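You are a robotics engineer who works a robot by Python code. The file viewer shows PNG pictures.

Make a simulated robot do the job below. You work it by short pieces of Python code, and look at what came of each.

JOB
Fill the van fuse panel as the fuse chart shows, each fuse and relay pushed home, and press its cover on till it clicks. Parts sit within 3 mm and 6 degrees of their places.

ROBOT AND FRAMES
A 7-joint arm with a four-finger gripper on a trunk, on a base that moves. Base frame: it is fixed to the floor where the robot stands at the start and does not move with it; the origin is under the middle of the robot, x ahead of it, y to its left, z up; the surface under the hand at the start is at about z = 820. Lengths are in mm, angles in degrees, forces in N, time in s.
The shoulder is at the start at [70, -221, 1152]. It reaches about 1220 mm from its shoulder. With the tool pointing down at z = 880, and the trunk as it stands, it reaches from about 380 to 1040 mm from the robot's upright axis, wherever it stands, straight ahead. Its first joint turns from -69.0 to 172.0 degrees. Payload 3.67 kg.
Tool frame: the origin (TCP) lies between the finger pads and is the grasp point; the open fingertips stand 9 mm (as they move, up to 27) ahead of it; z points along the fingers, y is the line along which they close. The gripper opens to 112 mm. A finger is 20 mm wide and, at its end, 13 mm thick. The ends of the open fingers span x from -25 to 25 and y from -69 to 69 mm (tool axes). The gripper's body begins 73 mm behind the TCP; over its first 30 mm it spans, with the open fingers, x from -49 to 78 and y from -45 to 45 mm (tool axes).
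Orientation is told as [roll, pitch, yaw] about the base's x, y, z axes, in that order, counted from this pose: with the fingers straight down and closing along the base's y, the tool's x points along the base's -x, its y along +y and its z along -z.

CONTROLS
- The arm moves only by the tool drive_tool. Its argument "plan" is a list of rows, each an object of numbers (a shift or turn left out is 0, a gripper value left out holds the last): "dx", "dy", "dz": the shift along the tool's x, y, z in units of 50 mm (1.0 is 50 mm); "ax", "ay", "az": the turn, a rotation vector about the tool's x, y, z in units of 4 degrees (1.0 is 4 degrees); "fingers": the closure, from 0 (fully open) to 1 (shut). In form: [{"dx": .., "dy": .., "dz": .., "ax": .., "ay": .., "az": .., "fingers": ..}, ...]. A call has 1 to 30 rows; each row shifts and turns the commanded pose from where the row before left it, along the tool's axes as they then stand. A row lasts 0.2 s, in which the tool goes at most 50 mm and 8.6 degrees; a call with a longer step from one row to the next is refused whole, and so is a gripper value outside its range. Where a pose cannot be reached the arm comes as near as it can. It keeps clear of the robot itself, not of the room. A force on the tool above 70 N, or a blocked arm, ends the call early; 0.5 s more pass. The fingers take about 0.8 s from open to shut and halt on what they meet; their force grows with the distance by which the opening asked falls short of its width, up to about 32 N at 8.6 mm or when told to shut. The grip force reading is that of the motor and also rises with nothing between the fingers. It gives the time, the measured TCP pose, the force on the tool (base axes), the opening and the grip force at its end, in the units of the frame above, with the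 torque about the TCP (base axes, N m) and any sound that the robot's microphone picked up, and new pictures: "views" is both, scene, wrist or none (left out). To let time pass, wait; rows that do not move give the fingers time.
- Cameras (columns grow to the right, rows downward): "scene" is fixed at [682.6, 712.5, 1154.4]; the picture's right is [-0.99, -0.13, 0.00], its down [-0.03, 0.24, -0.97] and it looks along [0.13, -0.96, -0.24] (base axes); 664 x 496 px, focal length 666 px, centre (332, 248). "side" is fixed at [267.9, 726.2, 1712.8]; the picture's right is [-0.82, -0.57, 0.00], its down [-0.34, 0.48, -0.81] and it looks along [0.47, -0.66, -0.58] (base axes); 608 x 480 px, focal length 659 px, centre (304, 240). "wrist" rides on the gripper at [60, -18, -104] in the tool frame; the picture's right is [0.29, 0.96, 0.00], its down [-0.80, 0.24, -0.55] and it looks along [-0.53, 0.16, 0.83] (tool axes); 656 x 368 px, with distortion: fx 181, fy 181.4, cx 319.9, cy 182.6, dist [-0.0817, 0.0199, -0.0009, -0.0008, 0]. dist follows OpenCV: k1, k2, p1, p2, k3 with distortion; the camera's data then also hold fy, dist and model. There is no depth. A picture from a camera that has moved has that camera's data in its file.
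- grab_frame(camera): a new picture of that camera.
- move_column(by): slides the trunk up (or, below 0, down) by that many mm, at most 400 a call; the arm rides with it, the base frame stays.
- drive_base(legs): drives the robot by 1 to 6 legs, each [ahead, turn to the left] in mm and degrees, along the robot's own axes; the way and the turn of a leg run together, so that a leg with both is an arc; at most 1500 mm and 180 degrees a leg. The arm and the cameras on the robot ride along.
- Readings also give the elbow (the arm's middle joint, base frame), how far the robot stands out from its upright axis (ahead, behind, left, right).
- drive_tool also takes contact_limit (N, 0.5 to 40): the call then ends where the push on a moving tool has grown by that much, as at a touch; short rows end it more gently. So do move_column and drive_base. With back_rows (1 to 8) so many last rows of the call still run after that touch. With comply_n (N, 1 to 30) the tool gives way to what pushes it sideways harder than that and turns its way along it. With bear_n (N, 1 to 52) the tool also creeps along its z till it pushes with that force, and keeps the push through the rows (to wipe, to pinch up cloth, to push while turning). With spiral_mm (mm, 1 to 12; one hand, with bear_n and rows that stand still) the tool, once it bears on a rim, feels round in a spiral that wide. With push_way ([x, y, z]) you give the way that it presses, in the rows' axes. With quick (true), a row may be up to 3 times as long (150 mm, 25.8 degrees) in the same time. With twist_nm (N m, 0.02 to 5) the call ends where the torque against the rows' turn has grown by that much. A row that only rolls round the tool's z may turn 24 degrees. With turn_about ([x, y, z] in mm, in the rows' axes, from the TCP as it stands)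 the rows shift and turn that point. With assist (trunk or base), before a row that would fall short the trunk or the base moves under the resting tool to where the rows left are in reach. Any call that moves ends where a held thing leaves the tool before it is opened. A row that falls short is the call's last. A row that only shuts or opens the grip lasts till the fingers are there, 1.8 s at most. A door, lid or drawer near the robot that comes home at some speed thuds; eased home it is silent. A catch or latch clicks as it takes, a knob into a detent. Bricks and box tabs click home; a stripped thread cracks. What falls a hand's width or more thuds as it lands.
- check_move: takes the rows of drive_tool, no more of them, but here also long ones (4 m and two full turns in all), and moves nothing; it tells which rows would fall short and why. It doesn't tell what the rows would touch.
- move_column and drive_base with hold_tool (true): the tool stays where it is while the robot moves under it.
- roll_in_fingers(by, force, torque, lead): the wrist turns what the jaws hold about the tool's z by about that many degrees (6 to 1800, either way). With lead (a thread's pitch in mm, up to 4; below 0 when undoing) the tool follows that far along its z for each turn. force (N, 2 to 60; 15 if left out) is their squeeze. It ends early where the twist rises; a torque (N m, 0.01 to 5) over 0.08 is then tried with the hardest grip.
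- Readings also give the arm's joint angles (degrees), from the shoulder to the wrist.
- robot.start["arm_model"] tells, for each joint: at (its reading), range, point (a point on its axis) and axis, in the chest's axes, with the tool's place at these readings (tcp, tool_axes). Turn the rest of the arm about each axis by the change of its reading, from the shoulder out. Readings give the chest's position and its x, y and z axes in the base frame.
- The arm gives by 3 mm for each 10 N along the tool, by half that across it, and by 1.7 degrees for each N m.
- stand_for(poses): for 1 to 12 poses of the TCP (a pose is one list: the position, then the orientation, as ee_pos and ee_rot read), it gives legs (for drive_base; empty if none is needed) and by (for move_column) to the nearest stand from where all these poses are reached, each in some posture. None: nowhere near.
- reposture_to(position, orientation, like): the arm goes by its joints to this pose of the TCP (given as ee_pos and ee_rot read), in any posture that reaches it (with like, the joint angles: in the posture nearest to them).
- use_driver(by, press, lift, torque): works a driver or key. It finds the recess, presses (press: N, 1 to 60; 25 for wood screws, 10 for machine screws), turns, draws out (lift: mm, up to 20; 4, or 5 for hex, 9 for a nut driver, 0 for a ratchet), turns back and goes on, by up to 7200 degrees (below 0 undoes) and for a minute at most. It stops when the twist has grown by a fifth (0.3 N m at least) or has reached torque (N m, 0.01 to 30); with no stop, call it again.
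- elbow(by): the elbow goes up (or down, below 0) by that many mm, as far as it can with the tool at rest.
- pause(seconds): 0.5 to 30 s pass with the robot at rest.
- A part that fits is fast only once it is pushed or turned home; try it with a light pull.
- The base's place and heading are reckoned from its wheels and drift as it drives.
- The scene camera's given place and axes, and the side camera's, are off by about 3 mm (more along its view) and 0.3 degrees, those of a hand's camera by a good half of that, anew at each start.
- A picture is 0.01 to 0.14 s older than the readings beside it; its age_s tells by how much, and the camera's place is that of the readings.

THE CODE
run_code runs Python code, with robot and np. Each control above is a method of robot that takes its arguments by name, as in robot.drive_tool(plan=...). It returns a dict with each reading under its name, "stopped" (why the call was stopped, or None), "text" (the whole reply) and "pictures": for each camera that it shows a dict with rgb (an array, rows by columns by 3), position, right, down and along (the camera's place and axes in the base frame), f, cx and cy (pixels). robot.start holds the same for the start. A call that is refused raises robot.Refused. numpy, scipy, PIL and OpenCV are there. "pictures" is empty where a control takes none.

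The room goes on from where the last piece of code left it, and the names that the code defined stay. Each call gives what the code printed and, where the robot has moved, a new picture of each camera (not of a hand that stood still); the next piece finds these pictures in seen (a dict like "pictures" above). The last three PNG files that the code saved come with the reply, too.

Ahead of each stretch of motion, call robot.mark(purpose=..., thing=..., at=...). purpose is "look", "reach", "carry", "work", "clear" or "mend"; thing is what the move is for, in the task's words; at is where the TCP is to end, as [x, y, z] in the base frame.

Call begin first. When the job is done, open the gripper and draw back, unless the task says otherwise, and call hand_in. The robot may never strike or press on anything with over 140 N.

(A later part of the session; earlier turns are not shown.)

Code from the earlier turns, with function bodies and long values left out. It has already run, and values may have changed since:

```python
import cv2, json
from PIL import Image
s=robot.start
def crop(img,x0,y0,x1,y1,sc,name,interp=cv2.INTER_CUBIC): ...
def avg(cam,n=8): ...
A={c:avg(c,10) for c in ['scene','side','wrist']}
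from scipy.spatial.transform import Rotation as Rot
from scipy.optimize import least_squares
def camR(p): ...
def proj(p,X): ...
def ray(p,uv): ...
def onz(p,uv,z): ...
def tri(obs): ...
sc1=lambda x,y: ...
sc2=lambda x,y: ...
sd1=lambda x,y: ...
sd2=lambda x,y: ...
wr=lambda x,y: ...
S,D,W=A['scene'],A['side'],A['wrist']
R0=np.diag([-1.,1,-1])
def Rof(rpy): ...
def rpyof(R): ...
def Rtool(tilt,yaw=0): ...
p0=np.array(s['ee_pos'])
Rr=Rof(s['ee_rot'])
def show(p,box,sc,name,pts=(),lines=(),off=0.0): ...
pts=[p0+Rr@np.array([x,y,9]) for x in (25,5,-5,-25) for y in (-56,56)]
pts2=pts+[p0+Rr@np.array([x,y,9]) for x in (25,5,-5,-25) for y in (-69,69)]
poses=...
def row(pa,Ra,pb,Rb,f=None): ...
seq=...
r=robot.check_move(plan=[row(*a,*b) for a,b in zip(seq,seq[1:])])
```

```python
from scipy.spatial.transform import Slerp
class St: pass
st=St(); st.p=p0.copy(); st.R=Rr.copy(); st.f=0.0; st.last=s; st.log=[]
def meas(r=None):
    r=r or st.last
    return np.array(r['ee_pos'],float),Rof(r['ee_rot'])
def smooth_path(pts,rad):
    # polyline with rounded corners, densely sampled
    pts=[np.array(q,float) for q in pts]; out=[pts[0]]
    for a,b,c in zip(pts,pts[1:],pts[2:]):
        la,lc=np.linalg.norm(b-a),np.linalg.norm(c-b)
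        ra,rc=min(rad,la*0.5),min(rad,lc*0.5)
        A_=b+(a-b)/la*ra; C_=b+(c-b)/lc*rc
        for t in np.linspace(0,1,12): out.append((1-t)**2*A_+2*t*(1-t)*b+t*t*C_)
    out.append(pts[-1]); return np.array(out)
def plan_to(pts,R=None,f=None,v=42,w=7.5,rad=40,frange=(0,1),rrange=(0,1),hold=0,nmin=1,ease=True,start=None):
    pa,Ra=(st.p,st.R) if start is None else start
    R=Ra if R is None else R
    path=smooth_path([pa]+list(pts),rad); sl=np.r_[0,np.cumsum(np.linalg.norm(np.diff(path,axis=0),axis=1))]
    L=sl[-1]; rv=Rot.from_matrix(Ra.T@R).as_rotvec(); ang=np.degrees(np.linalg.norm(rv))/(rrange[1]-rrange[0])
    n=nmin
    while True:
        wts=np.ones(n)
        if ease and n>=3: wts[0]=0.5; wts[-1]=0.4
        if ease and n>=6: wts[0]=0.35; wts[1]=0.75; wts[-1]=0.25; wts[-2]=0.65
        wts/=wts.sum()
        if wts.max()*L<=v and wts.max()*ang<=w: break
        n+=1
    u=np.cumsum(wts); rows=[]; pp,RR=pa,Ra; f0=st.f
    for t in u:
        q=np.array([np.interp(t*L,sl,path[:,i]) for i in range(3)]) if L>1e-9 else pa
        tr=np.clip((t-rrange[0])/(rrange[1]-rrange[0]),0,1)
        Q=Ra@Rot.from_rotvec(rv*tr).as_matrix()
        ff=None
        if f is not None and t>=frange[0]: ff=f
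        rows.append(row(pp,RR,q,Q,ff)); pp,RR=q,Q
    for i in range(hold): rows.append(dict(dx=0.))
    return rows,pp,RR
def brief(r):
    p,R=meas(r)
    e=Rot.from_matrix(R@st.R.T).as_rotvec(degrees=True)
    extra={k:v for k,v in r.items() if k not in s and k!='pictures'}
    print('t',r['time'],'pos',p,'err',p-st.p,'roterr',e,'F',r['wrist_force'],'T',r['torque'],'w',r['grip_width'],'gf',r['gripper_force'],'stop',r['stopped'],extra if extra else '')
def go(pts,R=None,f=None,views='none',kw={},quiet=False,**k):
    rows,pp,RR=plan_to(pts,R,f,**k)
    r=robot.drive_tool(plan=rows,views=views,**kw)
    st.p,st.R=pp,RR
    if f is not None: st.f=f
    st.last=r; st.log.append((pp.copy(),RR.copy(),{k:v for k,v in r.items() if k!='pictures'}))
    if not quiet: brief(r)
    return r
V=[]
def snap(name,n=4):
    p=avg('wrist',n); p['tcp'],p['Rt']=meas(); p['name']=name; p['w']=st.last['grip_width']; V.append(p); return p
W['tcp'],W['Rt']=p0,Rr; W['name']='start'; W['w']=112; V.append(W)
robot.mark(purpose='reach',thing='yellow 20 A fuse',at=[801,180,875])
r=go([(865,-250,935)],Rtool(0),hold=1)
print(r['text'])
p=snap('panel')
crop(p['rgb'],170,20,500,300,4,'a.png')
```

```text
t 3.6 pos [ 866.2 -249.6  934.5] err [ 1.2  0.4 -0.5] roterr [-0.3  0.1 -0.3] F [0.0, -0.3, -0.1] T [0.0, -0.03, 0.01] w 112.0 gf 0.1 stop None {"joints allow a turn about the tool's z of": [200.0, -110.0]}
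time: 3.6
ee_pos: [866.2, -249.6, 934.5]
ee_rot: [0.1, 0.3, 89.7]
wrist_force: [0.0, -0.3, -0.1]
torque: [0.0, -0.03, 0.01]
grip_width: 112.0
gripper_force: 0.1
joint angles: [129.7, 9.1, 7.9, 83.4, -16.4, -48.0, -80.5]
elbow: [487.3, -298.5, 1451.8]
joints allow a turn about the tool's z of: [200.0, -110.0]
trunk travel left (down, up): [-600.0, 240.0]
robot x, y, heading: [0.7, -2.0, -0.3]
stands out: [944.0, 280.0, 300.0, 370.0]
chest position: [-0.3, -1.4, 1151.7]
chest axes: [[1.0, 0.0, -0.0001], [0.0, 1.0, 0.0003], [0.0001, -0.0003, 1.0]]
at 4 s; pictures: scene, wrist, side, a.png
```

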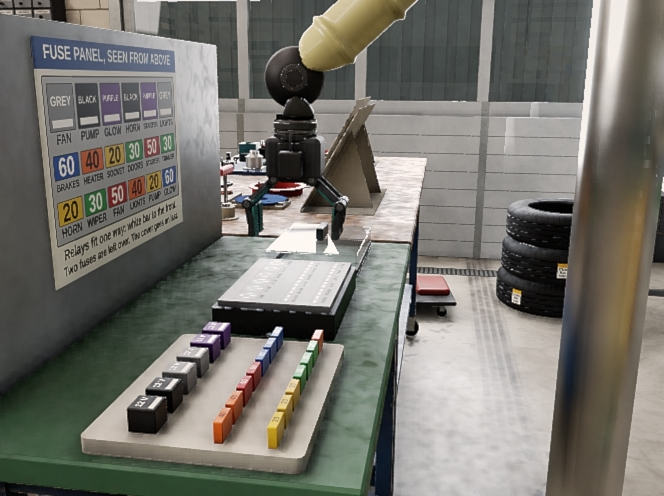

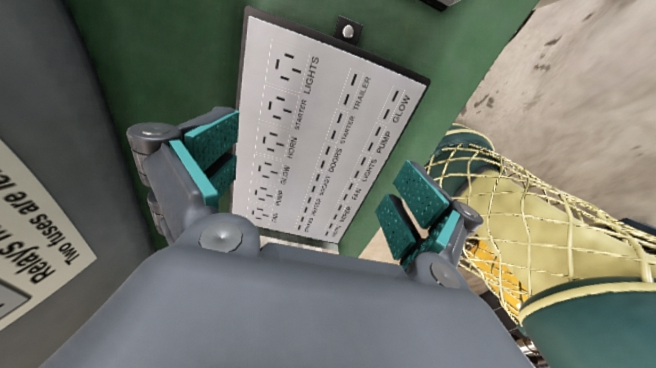

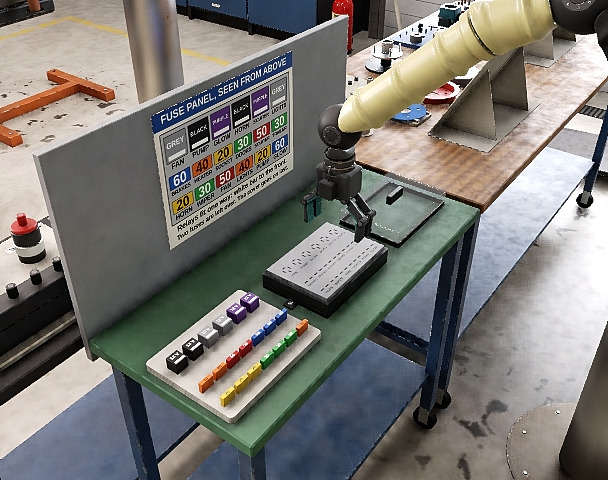

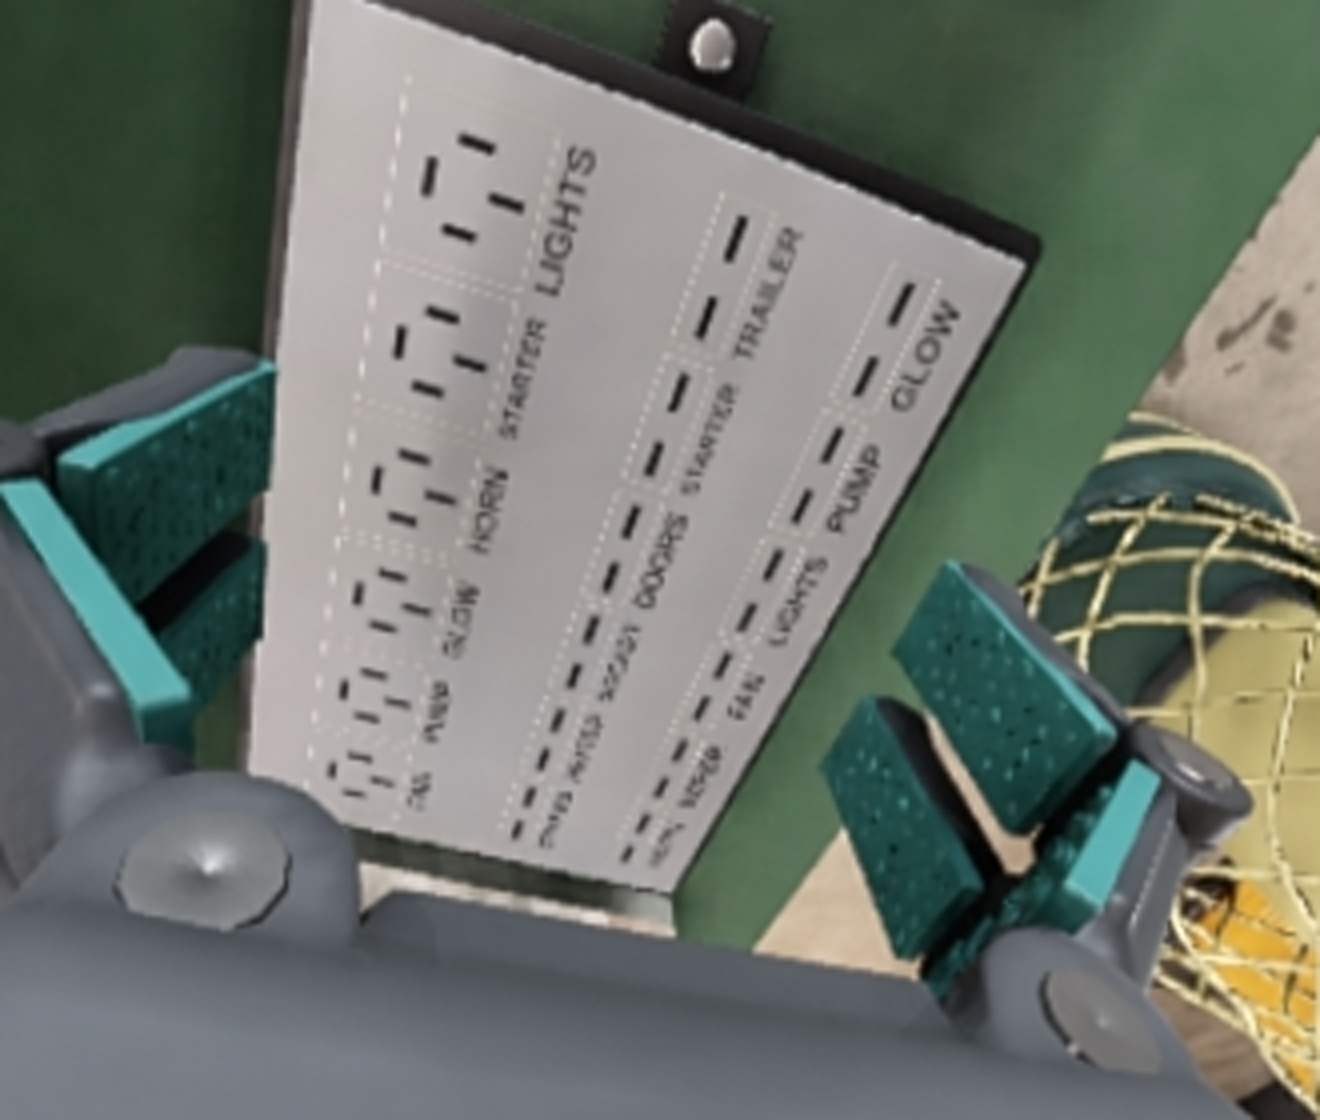

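```python
def ortho(p,xr,yr,z,res=0.2,name=None,off=0.0):
    # image: columns run toward -y, rows toward -x (seen from above, from the robot)
    ys=np.arange(yr[1],yr[0],-res); xs=np.arange(xr[1],xr[0],-res)
    Y,X=np.meshgrid(ys,xs)
    uv=proj(p,np.c_[X.ravel(),Y.ravel(),np.full(X.size,z)])+off
    a=cv2.remap(p['rgb'],uv[:,0].reshape(X.shape).astype(np.float32),uv[:,1].reshape(X.shape).astype(np.float32),cv2.INTER_CUBIC)
    if name: Image.fromarray(a).save(name)
    return a,xs,ys
from scipy import ndimage as ndi
def blobs(a,xs,ys,thr=0.72,amin=6):
    g=a.astype(float).mean(2); res=abs(xs[1]-xs[0])
    k=int(6/res)|1
    bg=cv2.GaussianBlur(cv2.morphologyEx(g,cv2.MORPH_CLOSE,np.ones((k,k))),(0,0),2/res)
    d=g/bg; lab,n=ndi.label(d<thr); out=[]
    for i in range(1,n+1):
        m=lab==i
        if m.sum()*res*res<amin or m.sum()*res*res>60: continue
        m2=ndi.binary_dilation(m,iterations=2); w_=np.clip(0.9-d,0,1)*m2
        r_,c_=ndi.center_of_mass(w_)
        out.append((xs[0]-r_*res,ys[0]-c_*res,m.sum()*res*res,d[m].min()))
    return np.array(out)
a,xs,ys=ortho(V[1],(770,960),(-350,-80),862,0.2,'a.png')
B=blobs(a,xs,ys); print(B[np.lexsort((B[:,1],np.round(B[:,0]/5)))])
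ortho(V[0],(770,960),(-350,-80),862,0.25,'b.png'); ortho(D,(770,960),(-350,-80),862,0.25,'c.png',off=-0.5);
```

```text
code6:15: RuntimeWarning: invalid value encountered in divide
  d=g/bg; lab,n=ndi.label(d<thr); out=[]
[[  nan   nan 14.08  0.56]
 [  nan   nan 33.28  0.42]
 [  nan   nan  6.76  0.53]
 [  nan   nan  8.08  0.67]
 [  nan   nan 48.28  0.53]
 [  nan   nan  6.12  0.59]
 [  nan   nan 12.4   0.57]
 [  nan   nan 12.96  0.59]
 [  nan   nan  7.36  0.58]
 [  nan   nan 18.92  0.33]
 [  nan   nan 20.4   0.25]
 [  nan   nan 20.52  0.26]
 [  nan   nan 19.12  0.18]
 [  nan   nan 19.52  0.13]
 [  nan   nan 19.36  0.2 ]
 [  nan   nan 22.16  0.44]
 [  nan   nan 16.52  0.44]
 [  nan   nan 22.4   0.46]
 [  nan   nan 22.36  0.42]
 [  nan   nan 21.    0.35]
 [  nan   nan 21.28  0.31]
 [  nan   nan 22.2   0.28]
 [  nan   nan 21.56  0.25]
 [  nan   nan 20.88  0.2 ]
 [  nan   nan 20.28  0.15]
 [  nan   nan 17.6   0.14]
 [  nan   nan 17.88  0.13]
 [  nan   nan 13.16  0.61]
 [  nan   nan 19.76  0.49]
 [  nan   nan 21.08  0.43]
 [  nan   nan 21.76  0.39]
 [  nan   nan 21.64  0.3 ]
 [  nan   nan 19.84  0.16]
 [  nan   nan 19.    0.15]
 [  nan   nan 29.08  0.5 ]
 [  nan   nan 17.88  0.52]
 [  nan   nan 22.16  0.46]
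 [  nan   nan 20.92  0.41]
 [  nan   nan 17.84  0.58]
 [  nan   nan 21.88  0.48]
 [  nan   nan 33.08  0.33]
 [  nan   nan  8.92  0.48]
 [  nan   nan  7.04  0.59]
 [  nan   nan  6.76  0.49]
 [  nan   nan  7.04  0.53]
 [  nan   nan 20.6   0.46]
 [  nan   nan 25.88  0.49]
 [  nan   nan  7.92  0.56]
 [  nan   nan 10.44  0.47]
 [  nan   nan 17.4   0.39]
 [  nan   nan  9.2   0.35]
 [  nan   nan  7.32  0.47]
 [  nan   nan 14.6   0.44]
 [  nan   nan 21.6   0.52]
 [  nan   nan 25.8   0.55]
 [  nan   nan 28.    0.31]
 [  nan   nan 30.    0.3 ]
 [  nan   nan 28.08  0.24]
 [  nan   nan 29.88  0.26]
 [  nan   nan 28.08  0.19]
 [  nan   nan 15.12  0.59]
 [  nan   nan 30.48  0.21]
 [  nan   nan 28.32  0.15]
 [  nan   nan 27.92  0.15]
 [  nan   nan 27.    0.17]
 [  nan   nan 25.68  0.15]
 [  nan   nan 24.44  0.1 ]
 [  nan   nan 25.36  0.12]
 [  nan   nan 20.    0.54]
 [  nan   nan  8.36  0.46]
 [  nan   nan  9.92  0.58]
 [  nan   nan 10.04  0.49]
 [  nan   nan 17.64  0.5 ]
 [  nan   nan  9.6   0.47]
 [  nan   nan 11.28  0.48]
 [  nan   nan 24.48  0.49]
 [  nan   nan 19.44  0.4 ]
 [  nan   nan  6.64  0.61]
 [  nan   nan 30.24  0.45]
 [  nan   nan  8.    0.57]
 [  nan   nan 17.96  0.46]
 [  nan   nan 11.36  0.54]
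 [  nan   nan  7.32  0.57]
 [  nan   nan 10.44  0.53]
 [  nan   nan  7.76  0.49]
 [  nan   nan  6.56  0.56]
 [  nan   nan 10.2   0.52]
 [  nan   nan  8.24  0.66]
 [  nan   nan 30.68  0.49]
 [  nan   nan 11.24  0.64]
 [  nan   nan  6.44  0.62]
 [  nan   nan 32.12  0.49]
 [  nan   nan 25.28  0.34]
 [  nan   nan 29.32  0.31]
 [  nan   nan 27.92  0.28]
 [  nan   nan 29.24  0.33]
 [  nan   nan 27.88  0.28]
 [  nan   nan 28.56  0.24]
 [  nan   nan 30.    0.26]
 [  nan   nan 28.56  0.21]
 [  nan   nan 26.6   0.18]
 [  nan   nan 27.16  0.17]
 [  nan   nan 26.68  0.16]
 [  nan   nan 26.76  0.14]
 [  nan   nan 14.24  0.56]
 [  nan   nan 17.8   0.5 ]
 [  nan   nan  8.88  0.56]
 [  nan   nan 16.68  0.56]
 [  nan   nan 21.28  0.47]
 [  nan   nan 10.8   0.6 ]
 [  nan   nan 13.52  0.48]
 [  nan   nan  8.96  0.51]
 [  nan   nan 14.04  0.49]
 [  nan   nan 11.52  0.48]
 [  nan   nan 59.48  0.36]
 [  nan   nan 17.4   0.42]
 [  nan   nan  6.4   0.61]
 [  nan   nan 16.12  0.41]
 [  nan   nan  7.56  0.49]
 [  nan   nan  8.36  0.45]
 [  nan   nan 19.84  0.55]
 [  nan   nan 25.64  0.33]]
at 4 s; pictures: a.png, b.png, c.png
```

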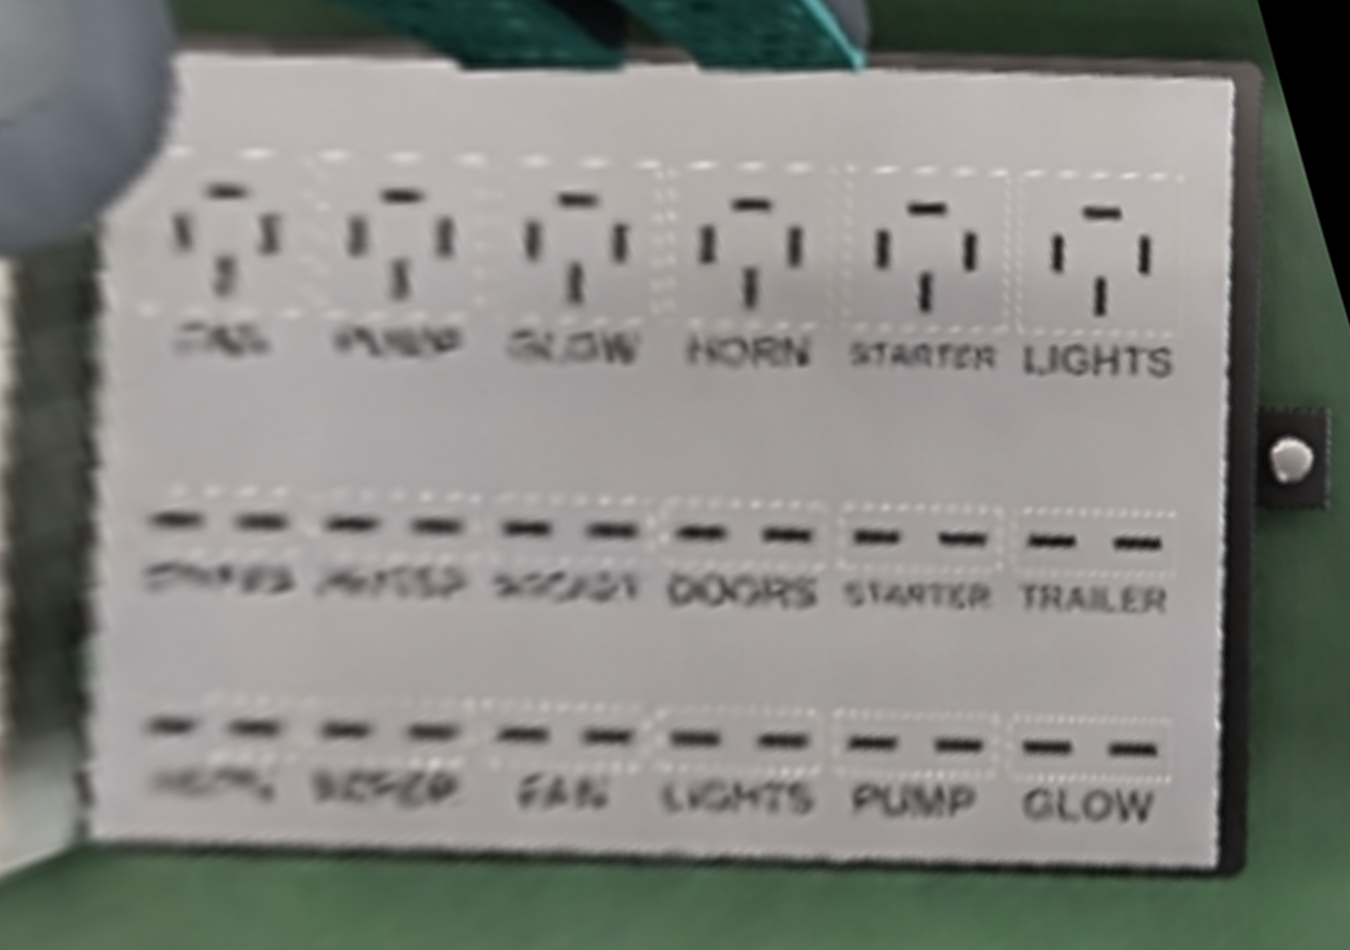

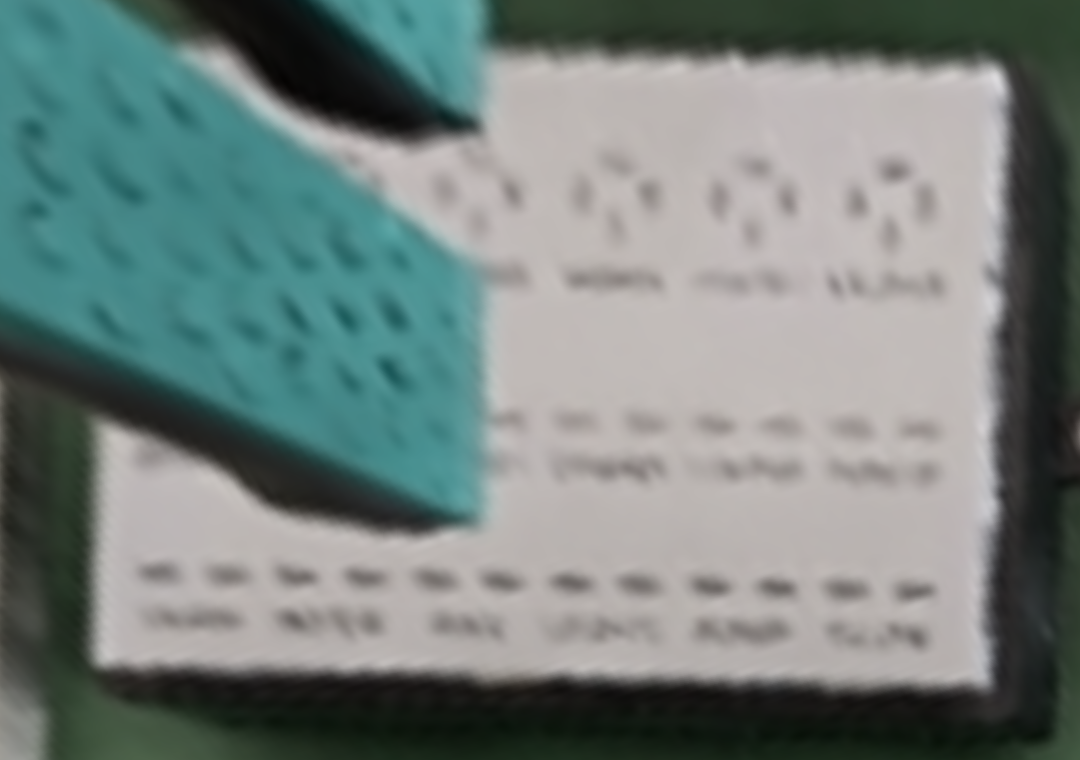

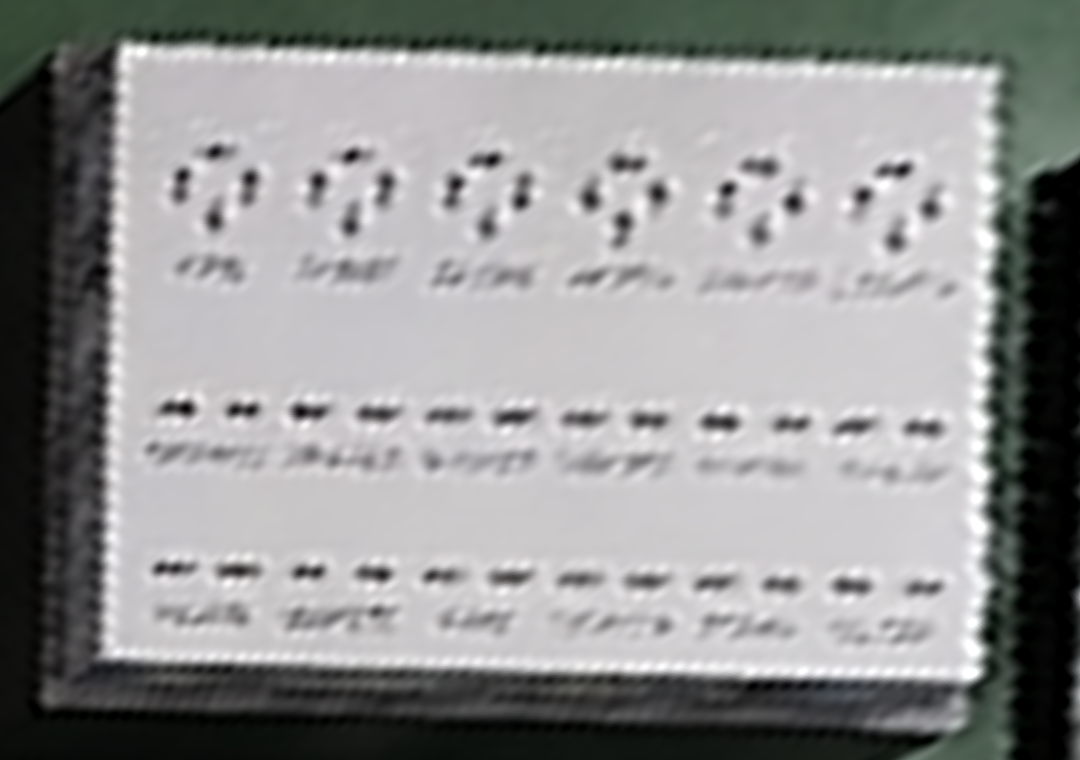

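```python
# panel model: u along +x (to the back), v along +y; origin at the middle fuse row's centre
def panel_pts(q):
    x,y,z,yaw,pit,uf,ur,b,rb,ru1,ru2,ru3=q
    L=[]
    for i in range(6):
        v=(2.5-i)*pit
        L+=[(uf,v+b),(uf,v-b),(0,v+b),(0,v-b),(ur+ru1,v),(ur+ru2,v+rb),(ur+ru2,v-rb),(ur+ru3,v)]
    L=np.array(L); c,s_=np.cos(np.radians(yaw)),np.sin(np.radians(yaw))
    return np.c_[x+c*L[:,0]-s_*L[:,1],y+s_*L[:,0]+c*L[:,1],np.full(len(L),z)]
def centroids(p,X,z,off=0.0,rad=5.5,minc=0.12):
    xr=(X[:,0].min()-20,X[:,0].max()+20); yr=(X[:,1].min()-20,X[:,1].max()+20); res=0.25
    a,xs,ys=ortho(p,xr,yr,z,res,off=off); g=a.astype(float).mean(2)+1
    k=int(7/res)|1
    bg=cv2.GaussianBlur(cv2.morphologyEx(g,cv2.MORPH_CLOSE,np.ones((k,k))),(0,0),2/res)
    d=1-g/bg; Y,XX=np.meshgrid(ys,xs); sat=a.max(2).astype(float)-a.min(2); out=[]
    for j,P in enumerate(X):
        c=P[:2].copy(); alongx=(j%8) in (5,6,7)
        rx,ry=(5.5,3.6) if alongx else (3.2,7)
        for it in range(5):
            m=(abs(XX-c[0])<rx)&(abs(Y-c[1])<ry); mx=d[m].max()
            w_=np.clip(d-0.35*mx,0,1)*m
            if w_.sum()<=0: break
            c=np.array([(w_*XX).sum(),(w_*Y).sum()])/w_.sum()
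        ok=mx>minc and sat[m].max()<40 and bg[m].min()>110 and np.linalg.norm(c-P[:2])<3.5
        out.append(proj(p,[c[0],c[1],z])[0]+off if ok else [np.nan,np.nan])
    return np.array(out)
# guesses in each rectified picture (z=862)
g1=[853.9,-211.5,862,-1.38,35.0,-41.5,57,8.5,8.7,8.2,0,-8.5]
g0=[854.6,-214.5,862,-1.38,34.5,-40.7,56.3,8.4,8.6,8,0,-8.4]
gd=[855.6,-217.5,862,-1.45,34.1,-40.2,55.8,8.4,8.6,8,0,-8.4]
OBS=[]
for p,g,off,nm in [(V[1],g1,0,'a.png'),(V[0],g0,0,'b.png'),(D,gd,-0.5,'c.png')]:
    uv=centroids(p,panel_pts(g),862,off)
    p['slots']=uv-off
    X=np.array([onz(p,u,862) for u in p['slots'] if not np.isnan(u[0])]); print(len(X))
    a,xs,ys=ortho(p,(770,960),(-350,-80),862,0.3,off=off)
    for P in X: cv2.circle(a,(int((ys[0]-P[1])/.3),int((xs[0]-P[0])/.3)),2,(255,0,0),-1)
    Image.fromarray(a).save(nm)
for p in V: print(p['Rt'].T@(p['position']-p['tcp']), (camR(p)@p['Rt']).ravel()*100)
```

```text
48
34
48
[  60.48  -17.8  -103.09] [ 28.71  95.8    0.07 -79.62  23.91 -55.57 -53.26  15.9   83.14]
[  59.46  -16.63 -104.62] [ 28.88  95.74   0.06 -79.54  24.03 -55.64 -53.28  16.02  83.09]
at 4 s; pictures: a.png, b.png, c.png
```

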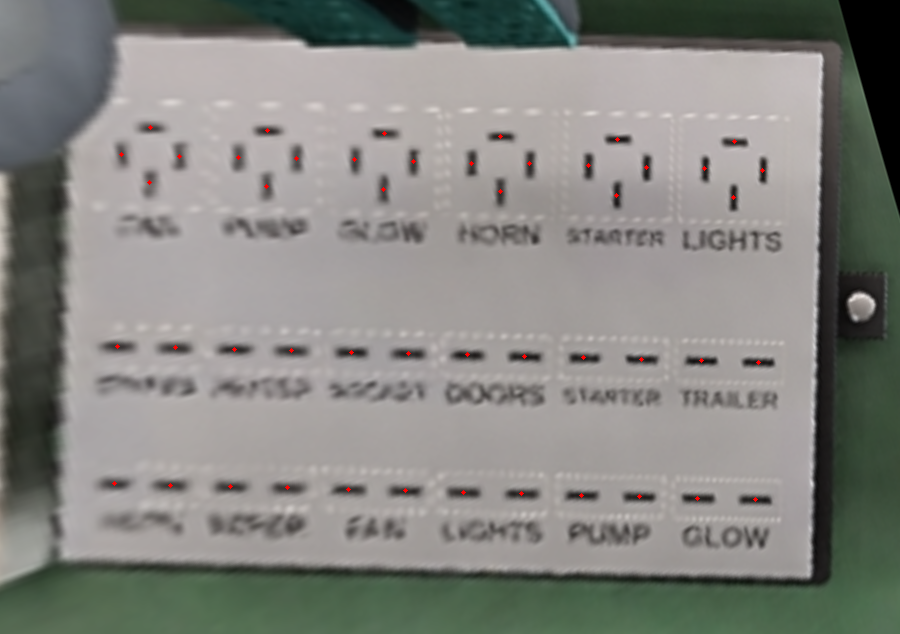

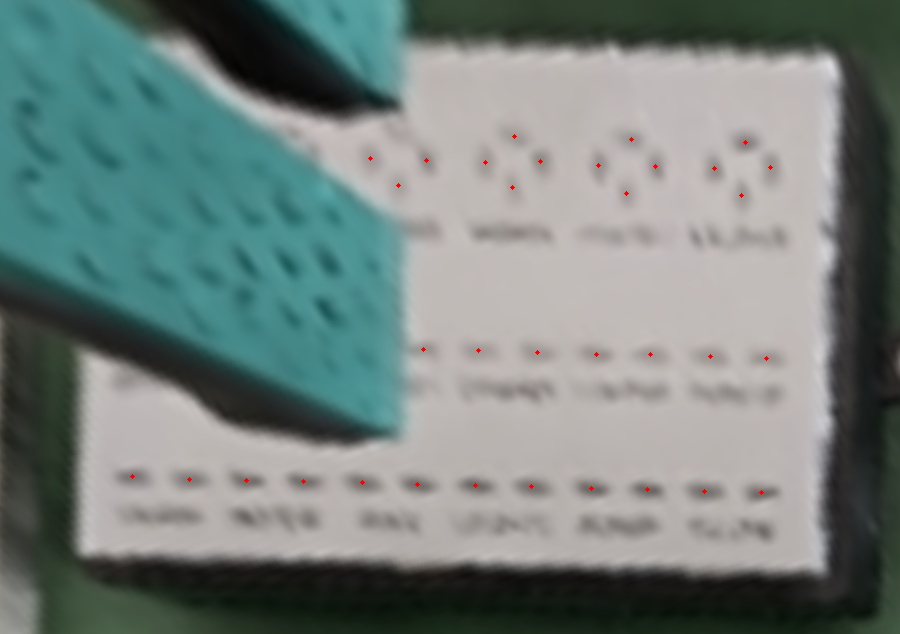

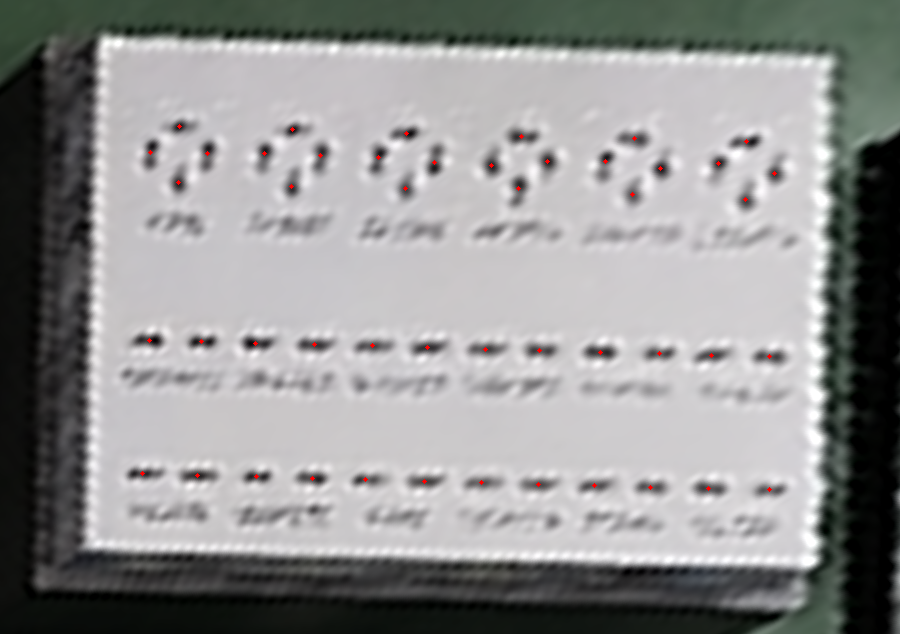

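```python
r=go([(858,20,940)],Rtool(8),hold=1)
p=snap('tray')
crop(p['rgb'],190,0,480,270,4.5,'a.png')
ortho(p,(760,970),(-70,240),864,0.25,'b.png');
print(p['Rt'].T@(p['position']-p['tcp']), (camR(p)@p['Rt']).ravel()*100)
```

```text
t 5.8 pos [859.6  20.6 939.3] err [ 1.6  0.6 -0.7] roterr [-0.2  0.  -0. ] F [0.3, -0.9, 0.4] T [0.0, -0.01, 0.0] w 112.0 gf 0.0 stop None {"joints allow a turn about the tool's z of": [100.0, -130.0]}
[  60.47  -16.3  -104.57] [ 28.89  95.74   0.18 -79.73  24.16 -55.31 -53.    15.83  83.31]
at 6 s; pictures: scene, wrist, side, a.png, b.png
```

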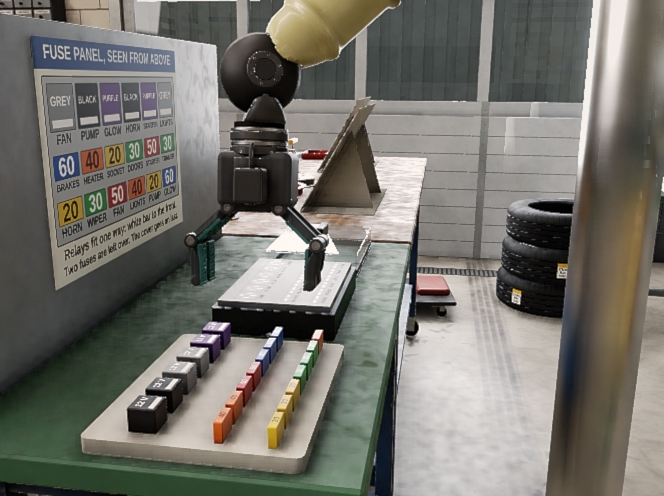

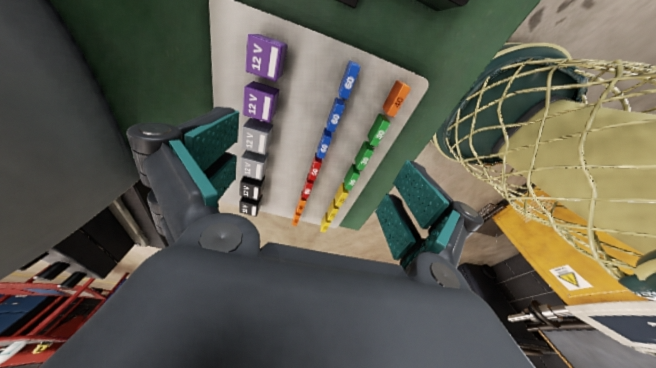

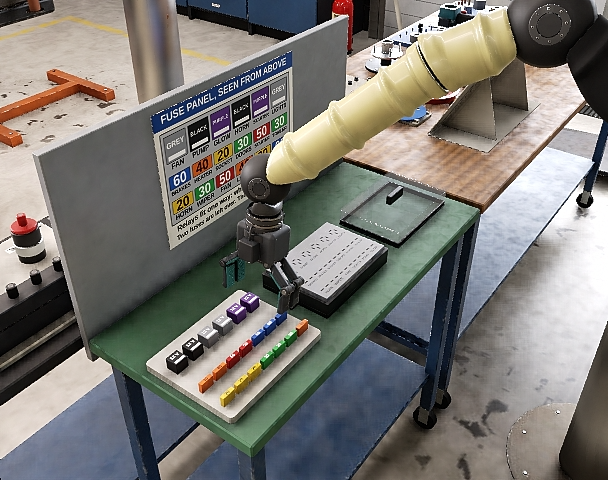

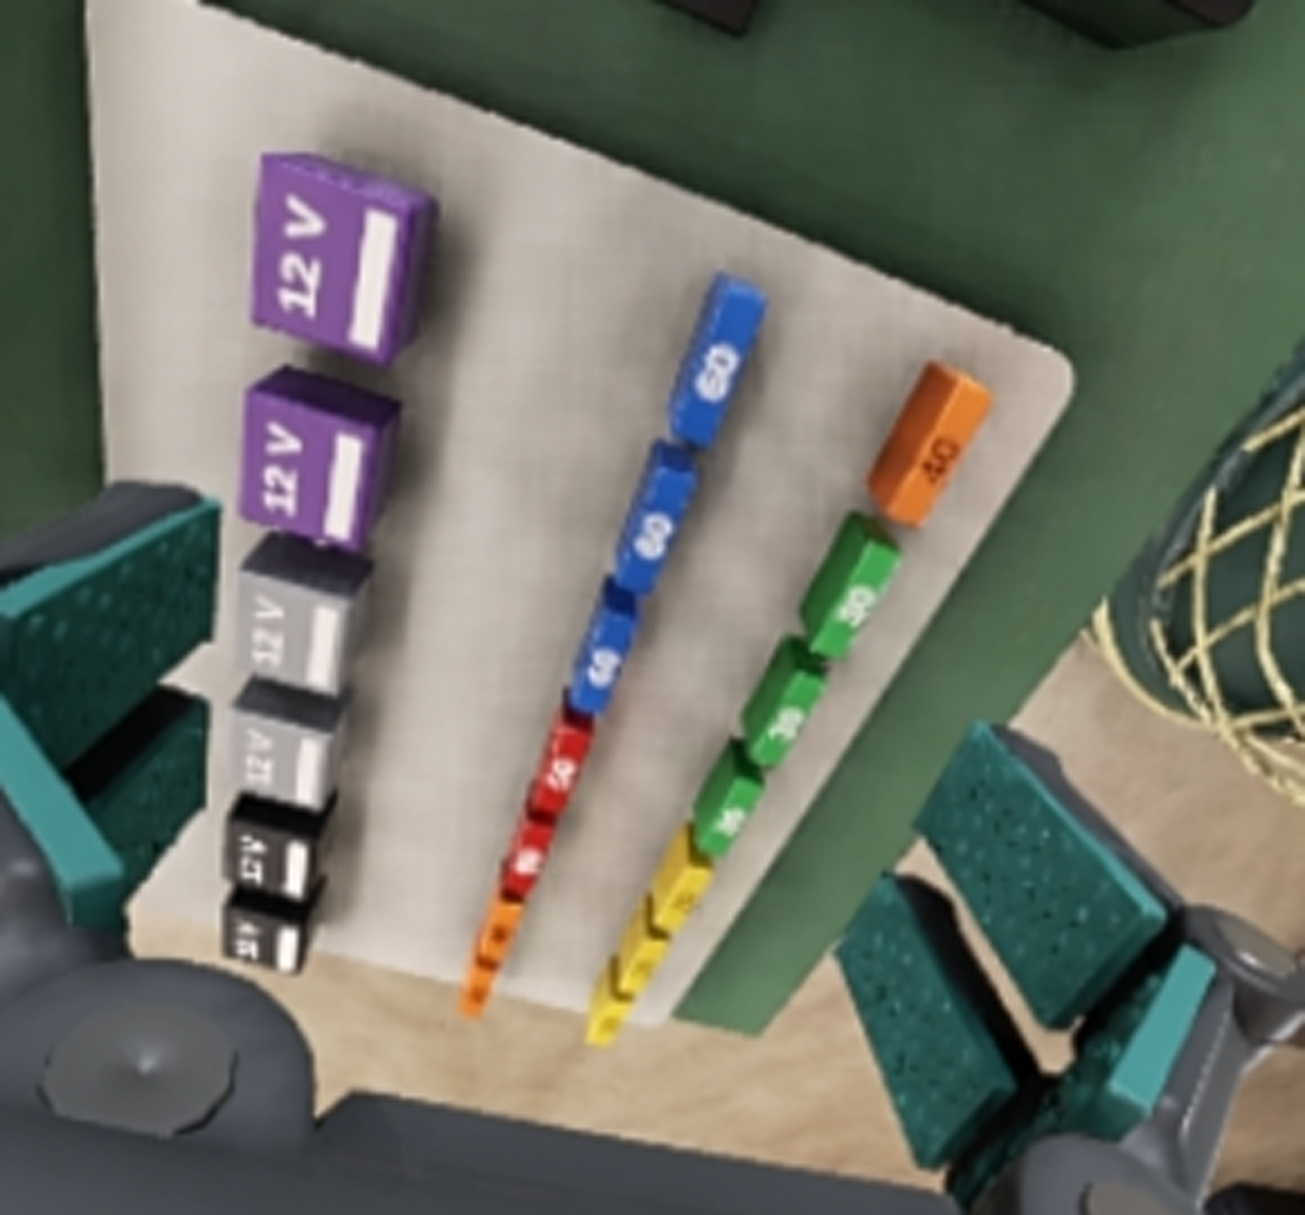

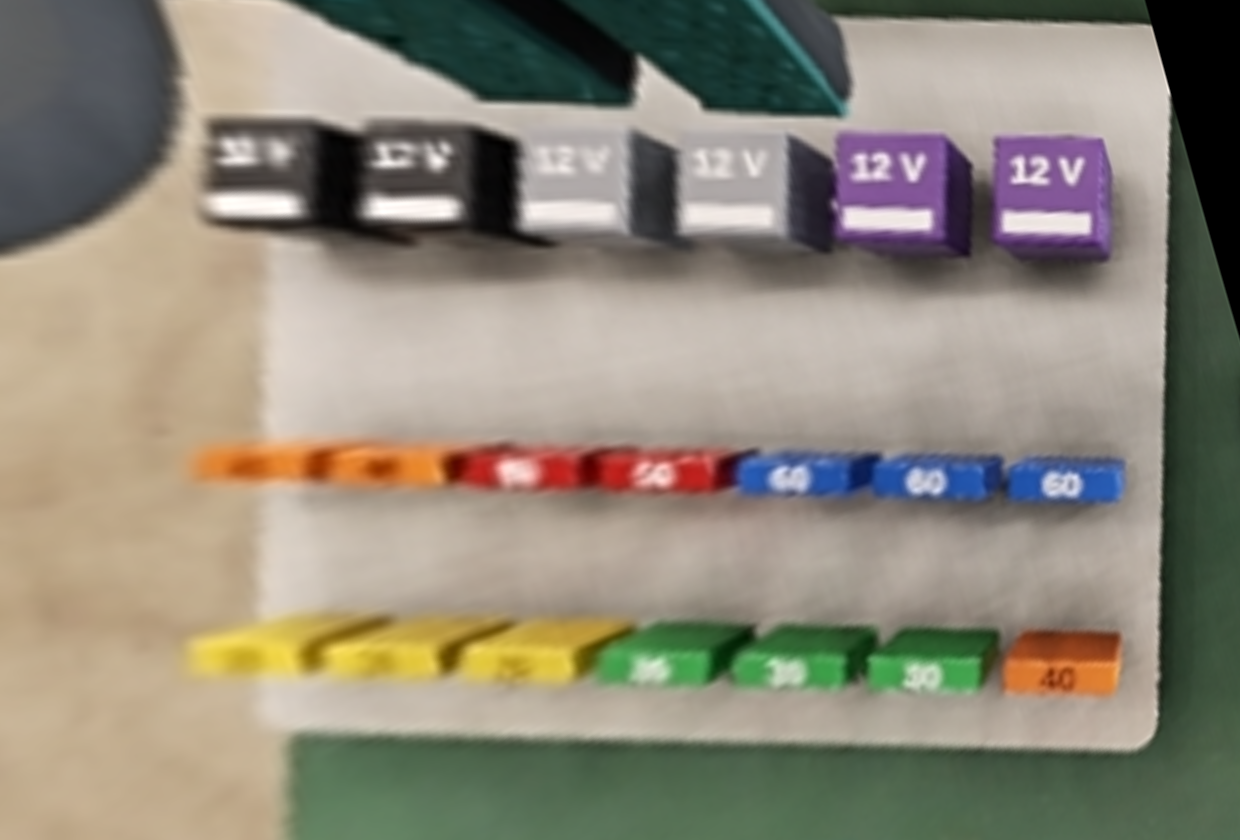

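```python
def tray_pts(q):
    x,y,zf,yaw,pf,uf,pr,ur,zr,vr=q
    L=[(uf,(3-i)*pf,zf) for i in range(7)]+[(0,(3-i)*pf,zf) for i in range(7)]+[(ur,vr+(2.5-i)*pr,zr) for i in range(6)]
    L=np.array(L); c,s_=np.cos(np.radians(yaw)),np.sin(np.radians(yaw))
    return np.c_[x+c*L[:,0]-s_*L[:,1],y+s_*L[:,0]+c*L[:,1],L[:,2]]
D['tray']=np.array([sd1(*u) for u in [(585,738),(665,660),(742,585),(820,517),(892,450),(962,385),(1032,322),(455,657),(537,585),(615,515),(692,445),(765,381),(835,320),(905,260),(298,537),(393,460),(482,388),(569,317),(652,250),(733,185)]])
S['tray']=np.array([sc1(*u) for u in [(926,493),(965,411),(1001,340),(1033,275),(1061,213),(1088,160),(1113,110),(686,472),(736,392),(783,322),(826,258),(865,200),(900,146),(932,95),(382,420),(458,335),(527,258),(585,190),(640,128),(690,75)]])
V[2]['tray']=np.array([proj(V[2],[970-.25*r_,240-.25*c_,864])[0] for c_,r_ in [(243,660),(377,665),(513,668),(650,670),(785,674),(922,677),(1058,680),(248,466),(381,469),(517,473),(653,476),(789,479),(925,482),(1062,485),(255,205),(412,209),(570,212),(728,216),(887,219),(1045,223)]])
# panel plate corners: BL, FL, FR, BR
nan2=(np.nan,np.nan)
S['corn']=np.array([sc2(124,632),sc2(908,682),sc2(1058,368),sc2(417,337)])
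D['corn']=np.array([sd2(98,660),sd2(461,833),sd2(808,514),sd2(463,371)])
V[1]['corn']=np.array([nan2]+[proj(V[1],[960-.2*r_,-80-.2*c_,862])[0] for c_,r_ in [(88,838),(1216,866),(1234,82)]])
def corn_pts(q,c4):
    L=np.array([(c4[0],c4[2]),(c4[1],c4[2]),(c4[1],-c4[2]),(c4[0],-c4[2])]); c,s_=np.cos(np.radians(q[3])),np.sin(np.radians(q[3]))
    return np.c_[q[0]+c*L[:,0]-s_*L[:,1],q[1]+s_*L[:,0]+c*L[:,1],np.full(4,q[2])]
# pad corners (open), wrist picture in OpenCV pixels
padpx=np.array([(949,562),(892,652),(872,697),(821,767),(274,365),(269,489),(264,542),(262,635)])/4+[170,20]-0.5
def padX(zt,hw=56): return np.array([(x,y,zt) for y in (hw,-hw) for x in (25,5,-5,-25)],float)
Mn=np.mean([camR(p)@p['Rt'] for p in V],0); U_,_,Vt=np.linalg.svd(Mn); Mn=U_@Vt   # camera axes in tool axes (rows)
tn=np.array([60,-17.5,-104.])
def mk(p,pos,Rc):
    q=dict(p); q['position']=pos; q['right'],q['down'],q['along']=Rc; return q
def pert(p,d): return mk(p,p['position']+d[:3],camR(p)@Rot.from_rotvec(d[3:],degrees=True).as_matrix().T)
def wcam(tcp,Rt,m):
    M=Mn@Rot.from_rotvec(m[3:],degrees=True).as_matrix().T
    return mk(W,tcp+Rt@(tn+m[:3]),M@Rt.T)
def toolpose(p):
    # mean of the reading and the pose that the camera data imply
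    Rc=camR(p).T@Mn; Rm=Rot.from_matrix([Rc,p['Rt']]).mean().as_matrix()
    return (p['tcp']+p['position']-Rc@tn)/2,Rm
def unpack(x): return x[:12],x[12:22],x[22:25],x[25:31],x[31:37],x[37:43],x[43:45],x[45:].reshape(-1,6)
def resid(x):
    q,t,c4,m,dS,dD,zt,dv=unpack(x); out=[]
    cams=[(pert(S,dS),S),(pert(D,dD),D)]
    for p,d in zip(V,dv):
        tp,Rm=toolpose(p); cams.append((wcam(tp+d[:3],Rot.from_rotvec(d[3:],degrees=True).as_matrix()@Rm,m),p))
    for c,p in cams:
        for key,X,sg in (('slots',panel_pts(q),0.4),('tray',tray_pts(t),0.5),('corn',corn_pts(q,c4),0.6)):
            if key in p: out.append(np.nan_to_num(proj(c,X)-p[key]).ravel()/sg)
    out.append((proj(wcam(np.zeros(3),np.eye(3),m),padX(*zt))-padpx).ravel()/0.7)
    out+= [m[:3]/1.5,m[3:]/0.2,dS[:3]/3,dS[3:]/.3,dD[:3]/3,dD[3:]/.3,(dv[:,:3]/0.7).ravel(),(dv[:,3:]/0.15).ravel(),[(zt[0]-8.5)/1,(zt[1]-56)/0.7]]
    return np.concatenate(out)
x0=np.r_[g1,[851,76,864,-1.3,34,-48.5,39.5,66,867,0],[90,-62,112],np.zeros(18),8.5,56,np.zeros(6*len(V))]
sol=least_squares(resid,x0,loss='soft_l1'); q,t,c4,m,dS,dD,zt,dv=unpack(sol.x)
sd=np.sqrt(np.diag(np.linalg.inv(sol.jac.T@sol.jac)))
for n_,a_,b_ in zip('panel tray corn mount dS dD zt dv'.split(),unpack(sol.x),unpack(sd)): print(n_,a_,'\n   +-',b_.ravel()[:12])
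print(np.sqrt(np.mean(sol.fun**2)))
print(proj(wcam(np.zeros(3),np.eye(3),m),padX(*zt))-padpx)
```

```text
panel [ 854.12 -216.21  865.38   -1.52   34.02  -40.07   58.22    8.39    8.45    5.72   -2.23  -10.5 ] 
   +- [    0.59     0.88     1.39     0.13     0.09     0.18 53005.4      0.09     0.12 53005.4  53005.37 53005.39]
tray [849.95  80.03 858.9   -1.42  34.83 -49.68  39.82  66.14 862.1    0.27] 
   +- [0.68 0.91 1.37 0.14 0.13 0.27 0.18 0.32 1.4  0.33]
corn [ 90.02 -62.53 110.05] 
   +- [0.45 0.45 0.38]
mount [ 0.79  0.73  1.46 -0.08 -0.09  0.1 ] 
   +- [0.54 0.42 1.17 0.13 0.13 0.12]
dS [ 0.86  2.43  0.64  0.17  0.56 -0.02] 
   +- [1.96 2.57 1.94 0.1  0.21 0.12]
dD [ 0.45 -1.1   0.   -0.04 -0.02 -0.02] 
   +- [2.47 2.35 2.5  0.1  0.13 0.1 ]
zt [ 8.17 56.69] 
   +- [0.97 0.48]
dv [[ 0.29  0.31 -0.1   0.02 -0.06  0.01]
 [-0.1  -1.19  0.01 -0.03  0.04 -0.02]
 [-0.25  0.3   0.06  0.04 -0.02 -0.01]] 
   +- [0.7  0.74 0.65 0.13 0.14 0.12 0.57 0.88 0.57 0.13 0.13 0.11]
0.39078411947613506
[[-0.03 -0.09]
 [ 0.15  0.44]
 [-1.21 -0.54]
 [ 0.03  0.34]
 [ 0.26 -0.13]
 [-0.27 -0.4 ]
 [ 0.3  -0.15]
 [-0.22  0.44]]
at 6 s; pictures: none, as the robot has not moved
```

```python
TH=40; YT=-1.42; YP=-1.5
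def Rz(a): return Rot.from_euler('z',a,degrees=True).as_matrix()
TR=tray_pts(t); print(TR)
ZT=26.5
def tcp_for(top,yaw,d=16,dv=-1.0,zt=None):
    R=Rtool(TH,yaw); corner=np.array(top,float)+Rz(yaw)@np.array([0,dv,-d])
    return corner-R@np.array([25,0,ZT if zt is None else zt]),R
g,R=tcp_for(TR[0],YT)
print(g)
pre=g+[0,0,28]
r=go([pre+[0,-40,22],pre],R,f=0.8,hold=1)
p=snap('pre0')
def cam(p):
    tp,Rm=toolpose(p); c=wcam(tp,Rm,m); c['rgb']=p['rgb']; return c
def box(top,yaw,L,Wd,H):
    c=[np.array(top)+Rz(yaw)@np.array([a*Wd/2,b*L/2,-h*H]) for h in (0,1) for a,b in ((-1,-1),(1,-1),(1,1),(-1,1))]
    return [np.array([c[0],c[1],c[2],c[3],c[0]]),np.array([c[0],c[4],c[5],c[1]])]
c=cam(p); tp,Rm=toolpose(p); w=p['w']
show(c,(240,70,420,220),7,'a.png',[tp+Rm@np.array([x,y,ZT]) for x in (25,5) for y in (-w/2,w/2)],sum([box(X,YT,29,9,21) for X in TR[:4]],[]),off=0.5)
crop(p['rgb'],240,70,420,220,7,'b.png')
S1=avg('scene',4); crop(S1['rgb'],200,300,360,470,6,'c.png')
```

```text
[[802.88 185.73 858.9 ]
 [802.01 150.91 858.9 ]
 [801.15 116.09 858.9 ]
 [800.29  81.26 858.9 ]
 [799.42  46.44 858.9 ]
 [798.56  11.62 858.9 ]
 [797.69 -23.2  858.9 ]
 [852.54 184.5  858.9 ]
 [851.68 149.68 858.9 ]
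 [850.81 114.85 858.9 ]
 [849.95  80.03 858.9 ]
 [849.08  45.21 858.9 ]
 [848.22  10.39 858.9 ]
 [847.35 -24.44 858.9 ]
 [918.55 178.18 862.1 ]
 [917.56 138.37 862.1 ]
 [916.57  98.56 862.1 ]
 [915.58  58.75 862.1 ]
 [914.59  18.94 862.1 ]
 [913.6  -20.87 862.1 ]]
[802.91 186.85 879.27]
t 8.0 pos [803.7 185.8 906.1] err [ 0.79 -1.05 -1.17] roterr [-0.11 -0.23  0.03] F [-0.7, 0.9, 0.7] T [0.01, 0.04, -0.01] w 22.0 gf 0.0 stop None {"joints allow a turn about the tool's z of": [210.0, -140.0]}
at 8 s; pictures: scene, wrist, side, a.png, b.png, c.png
```

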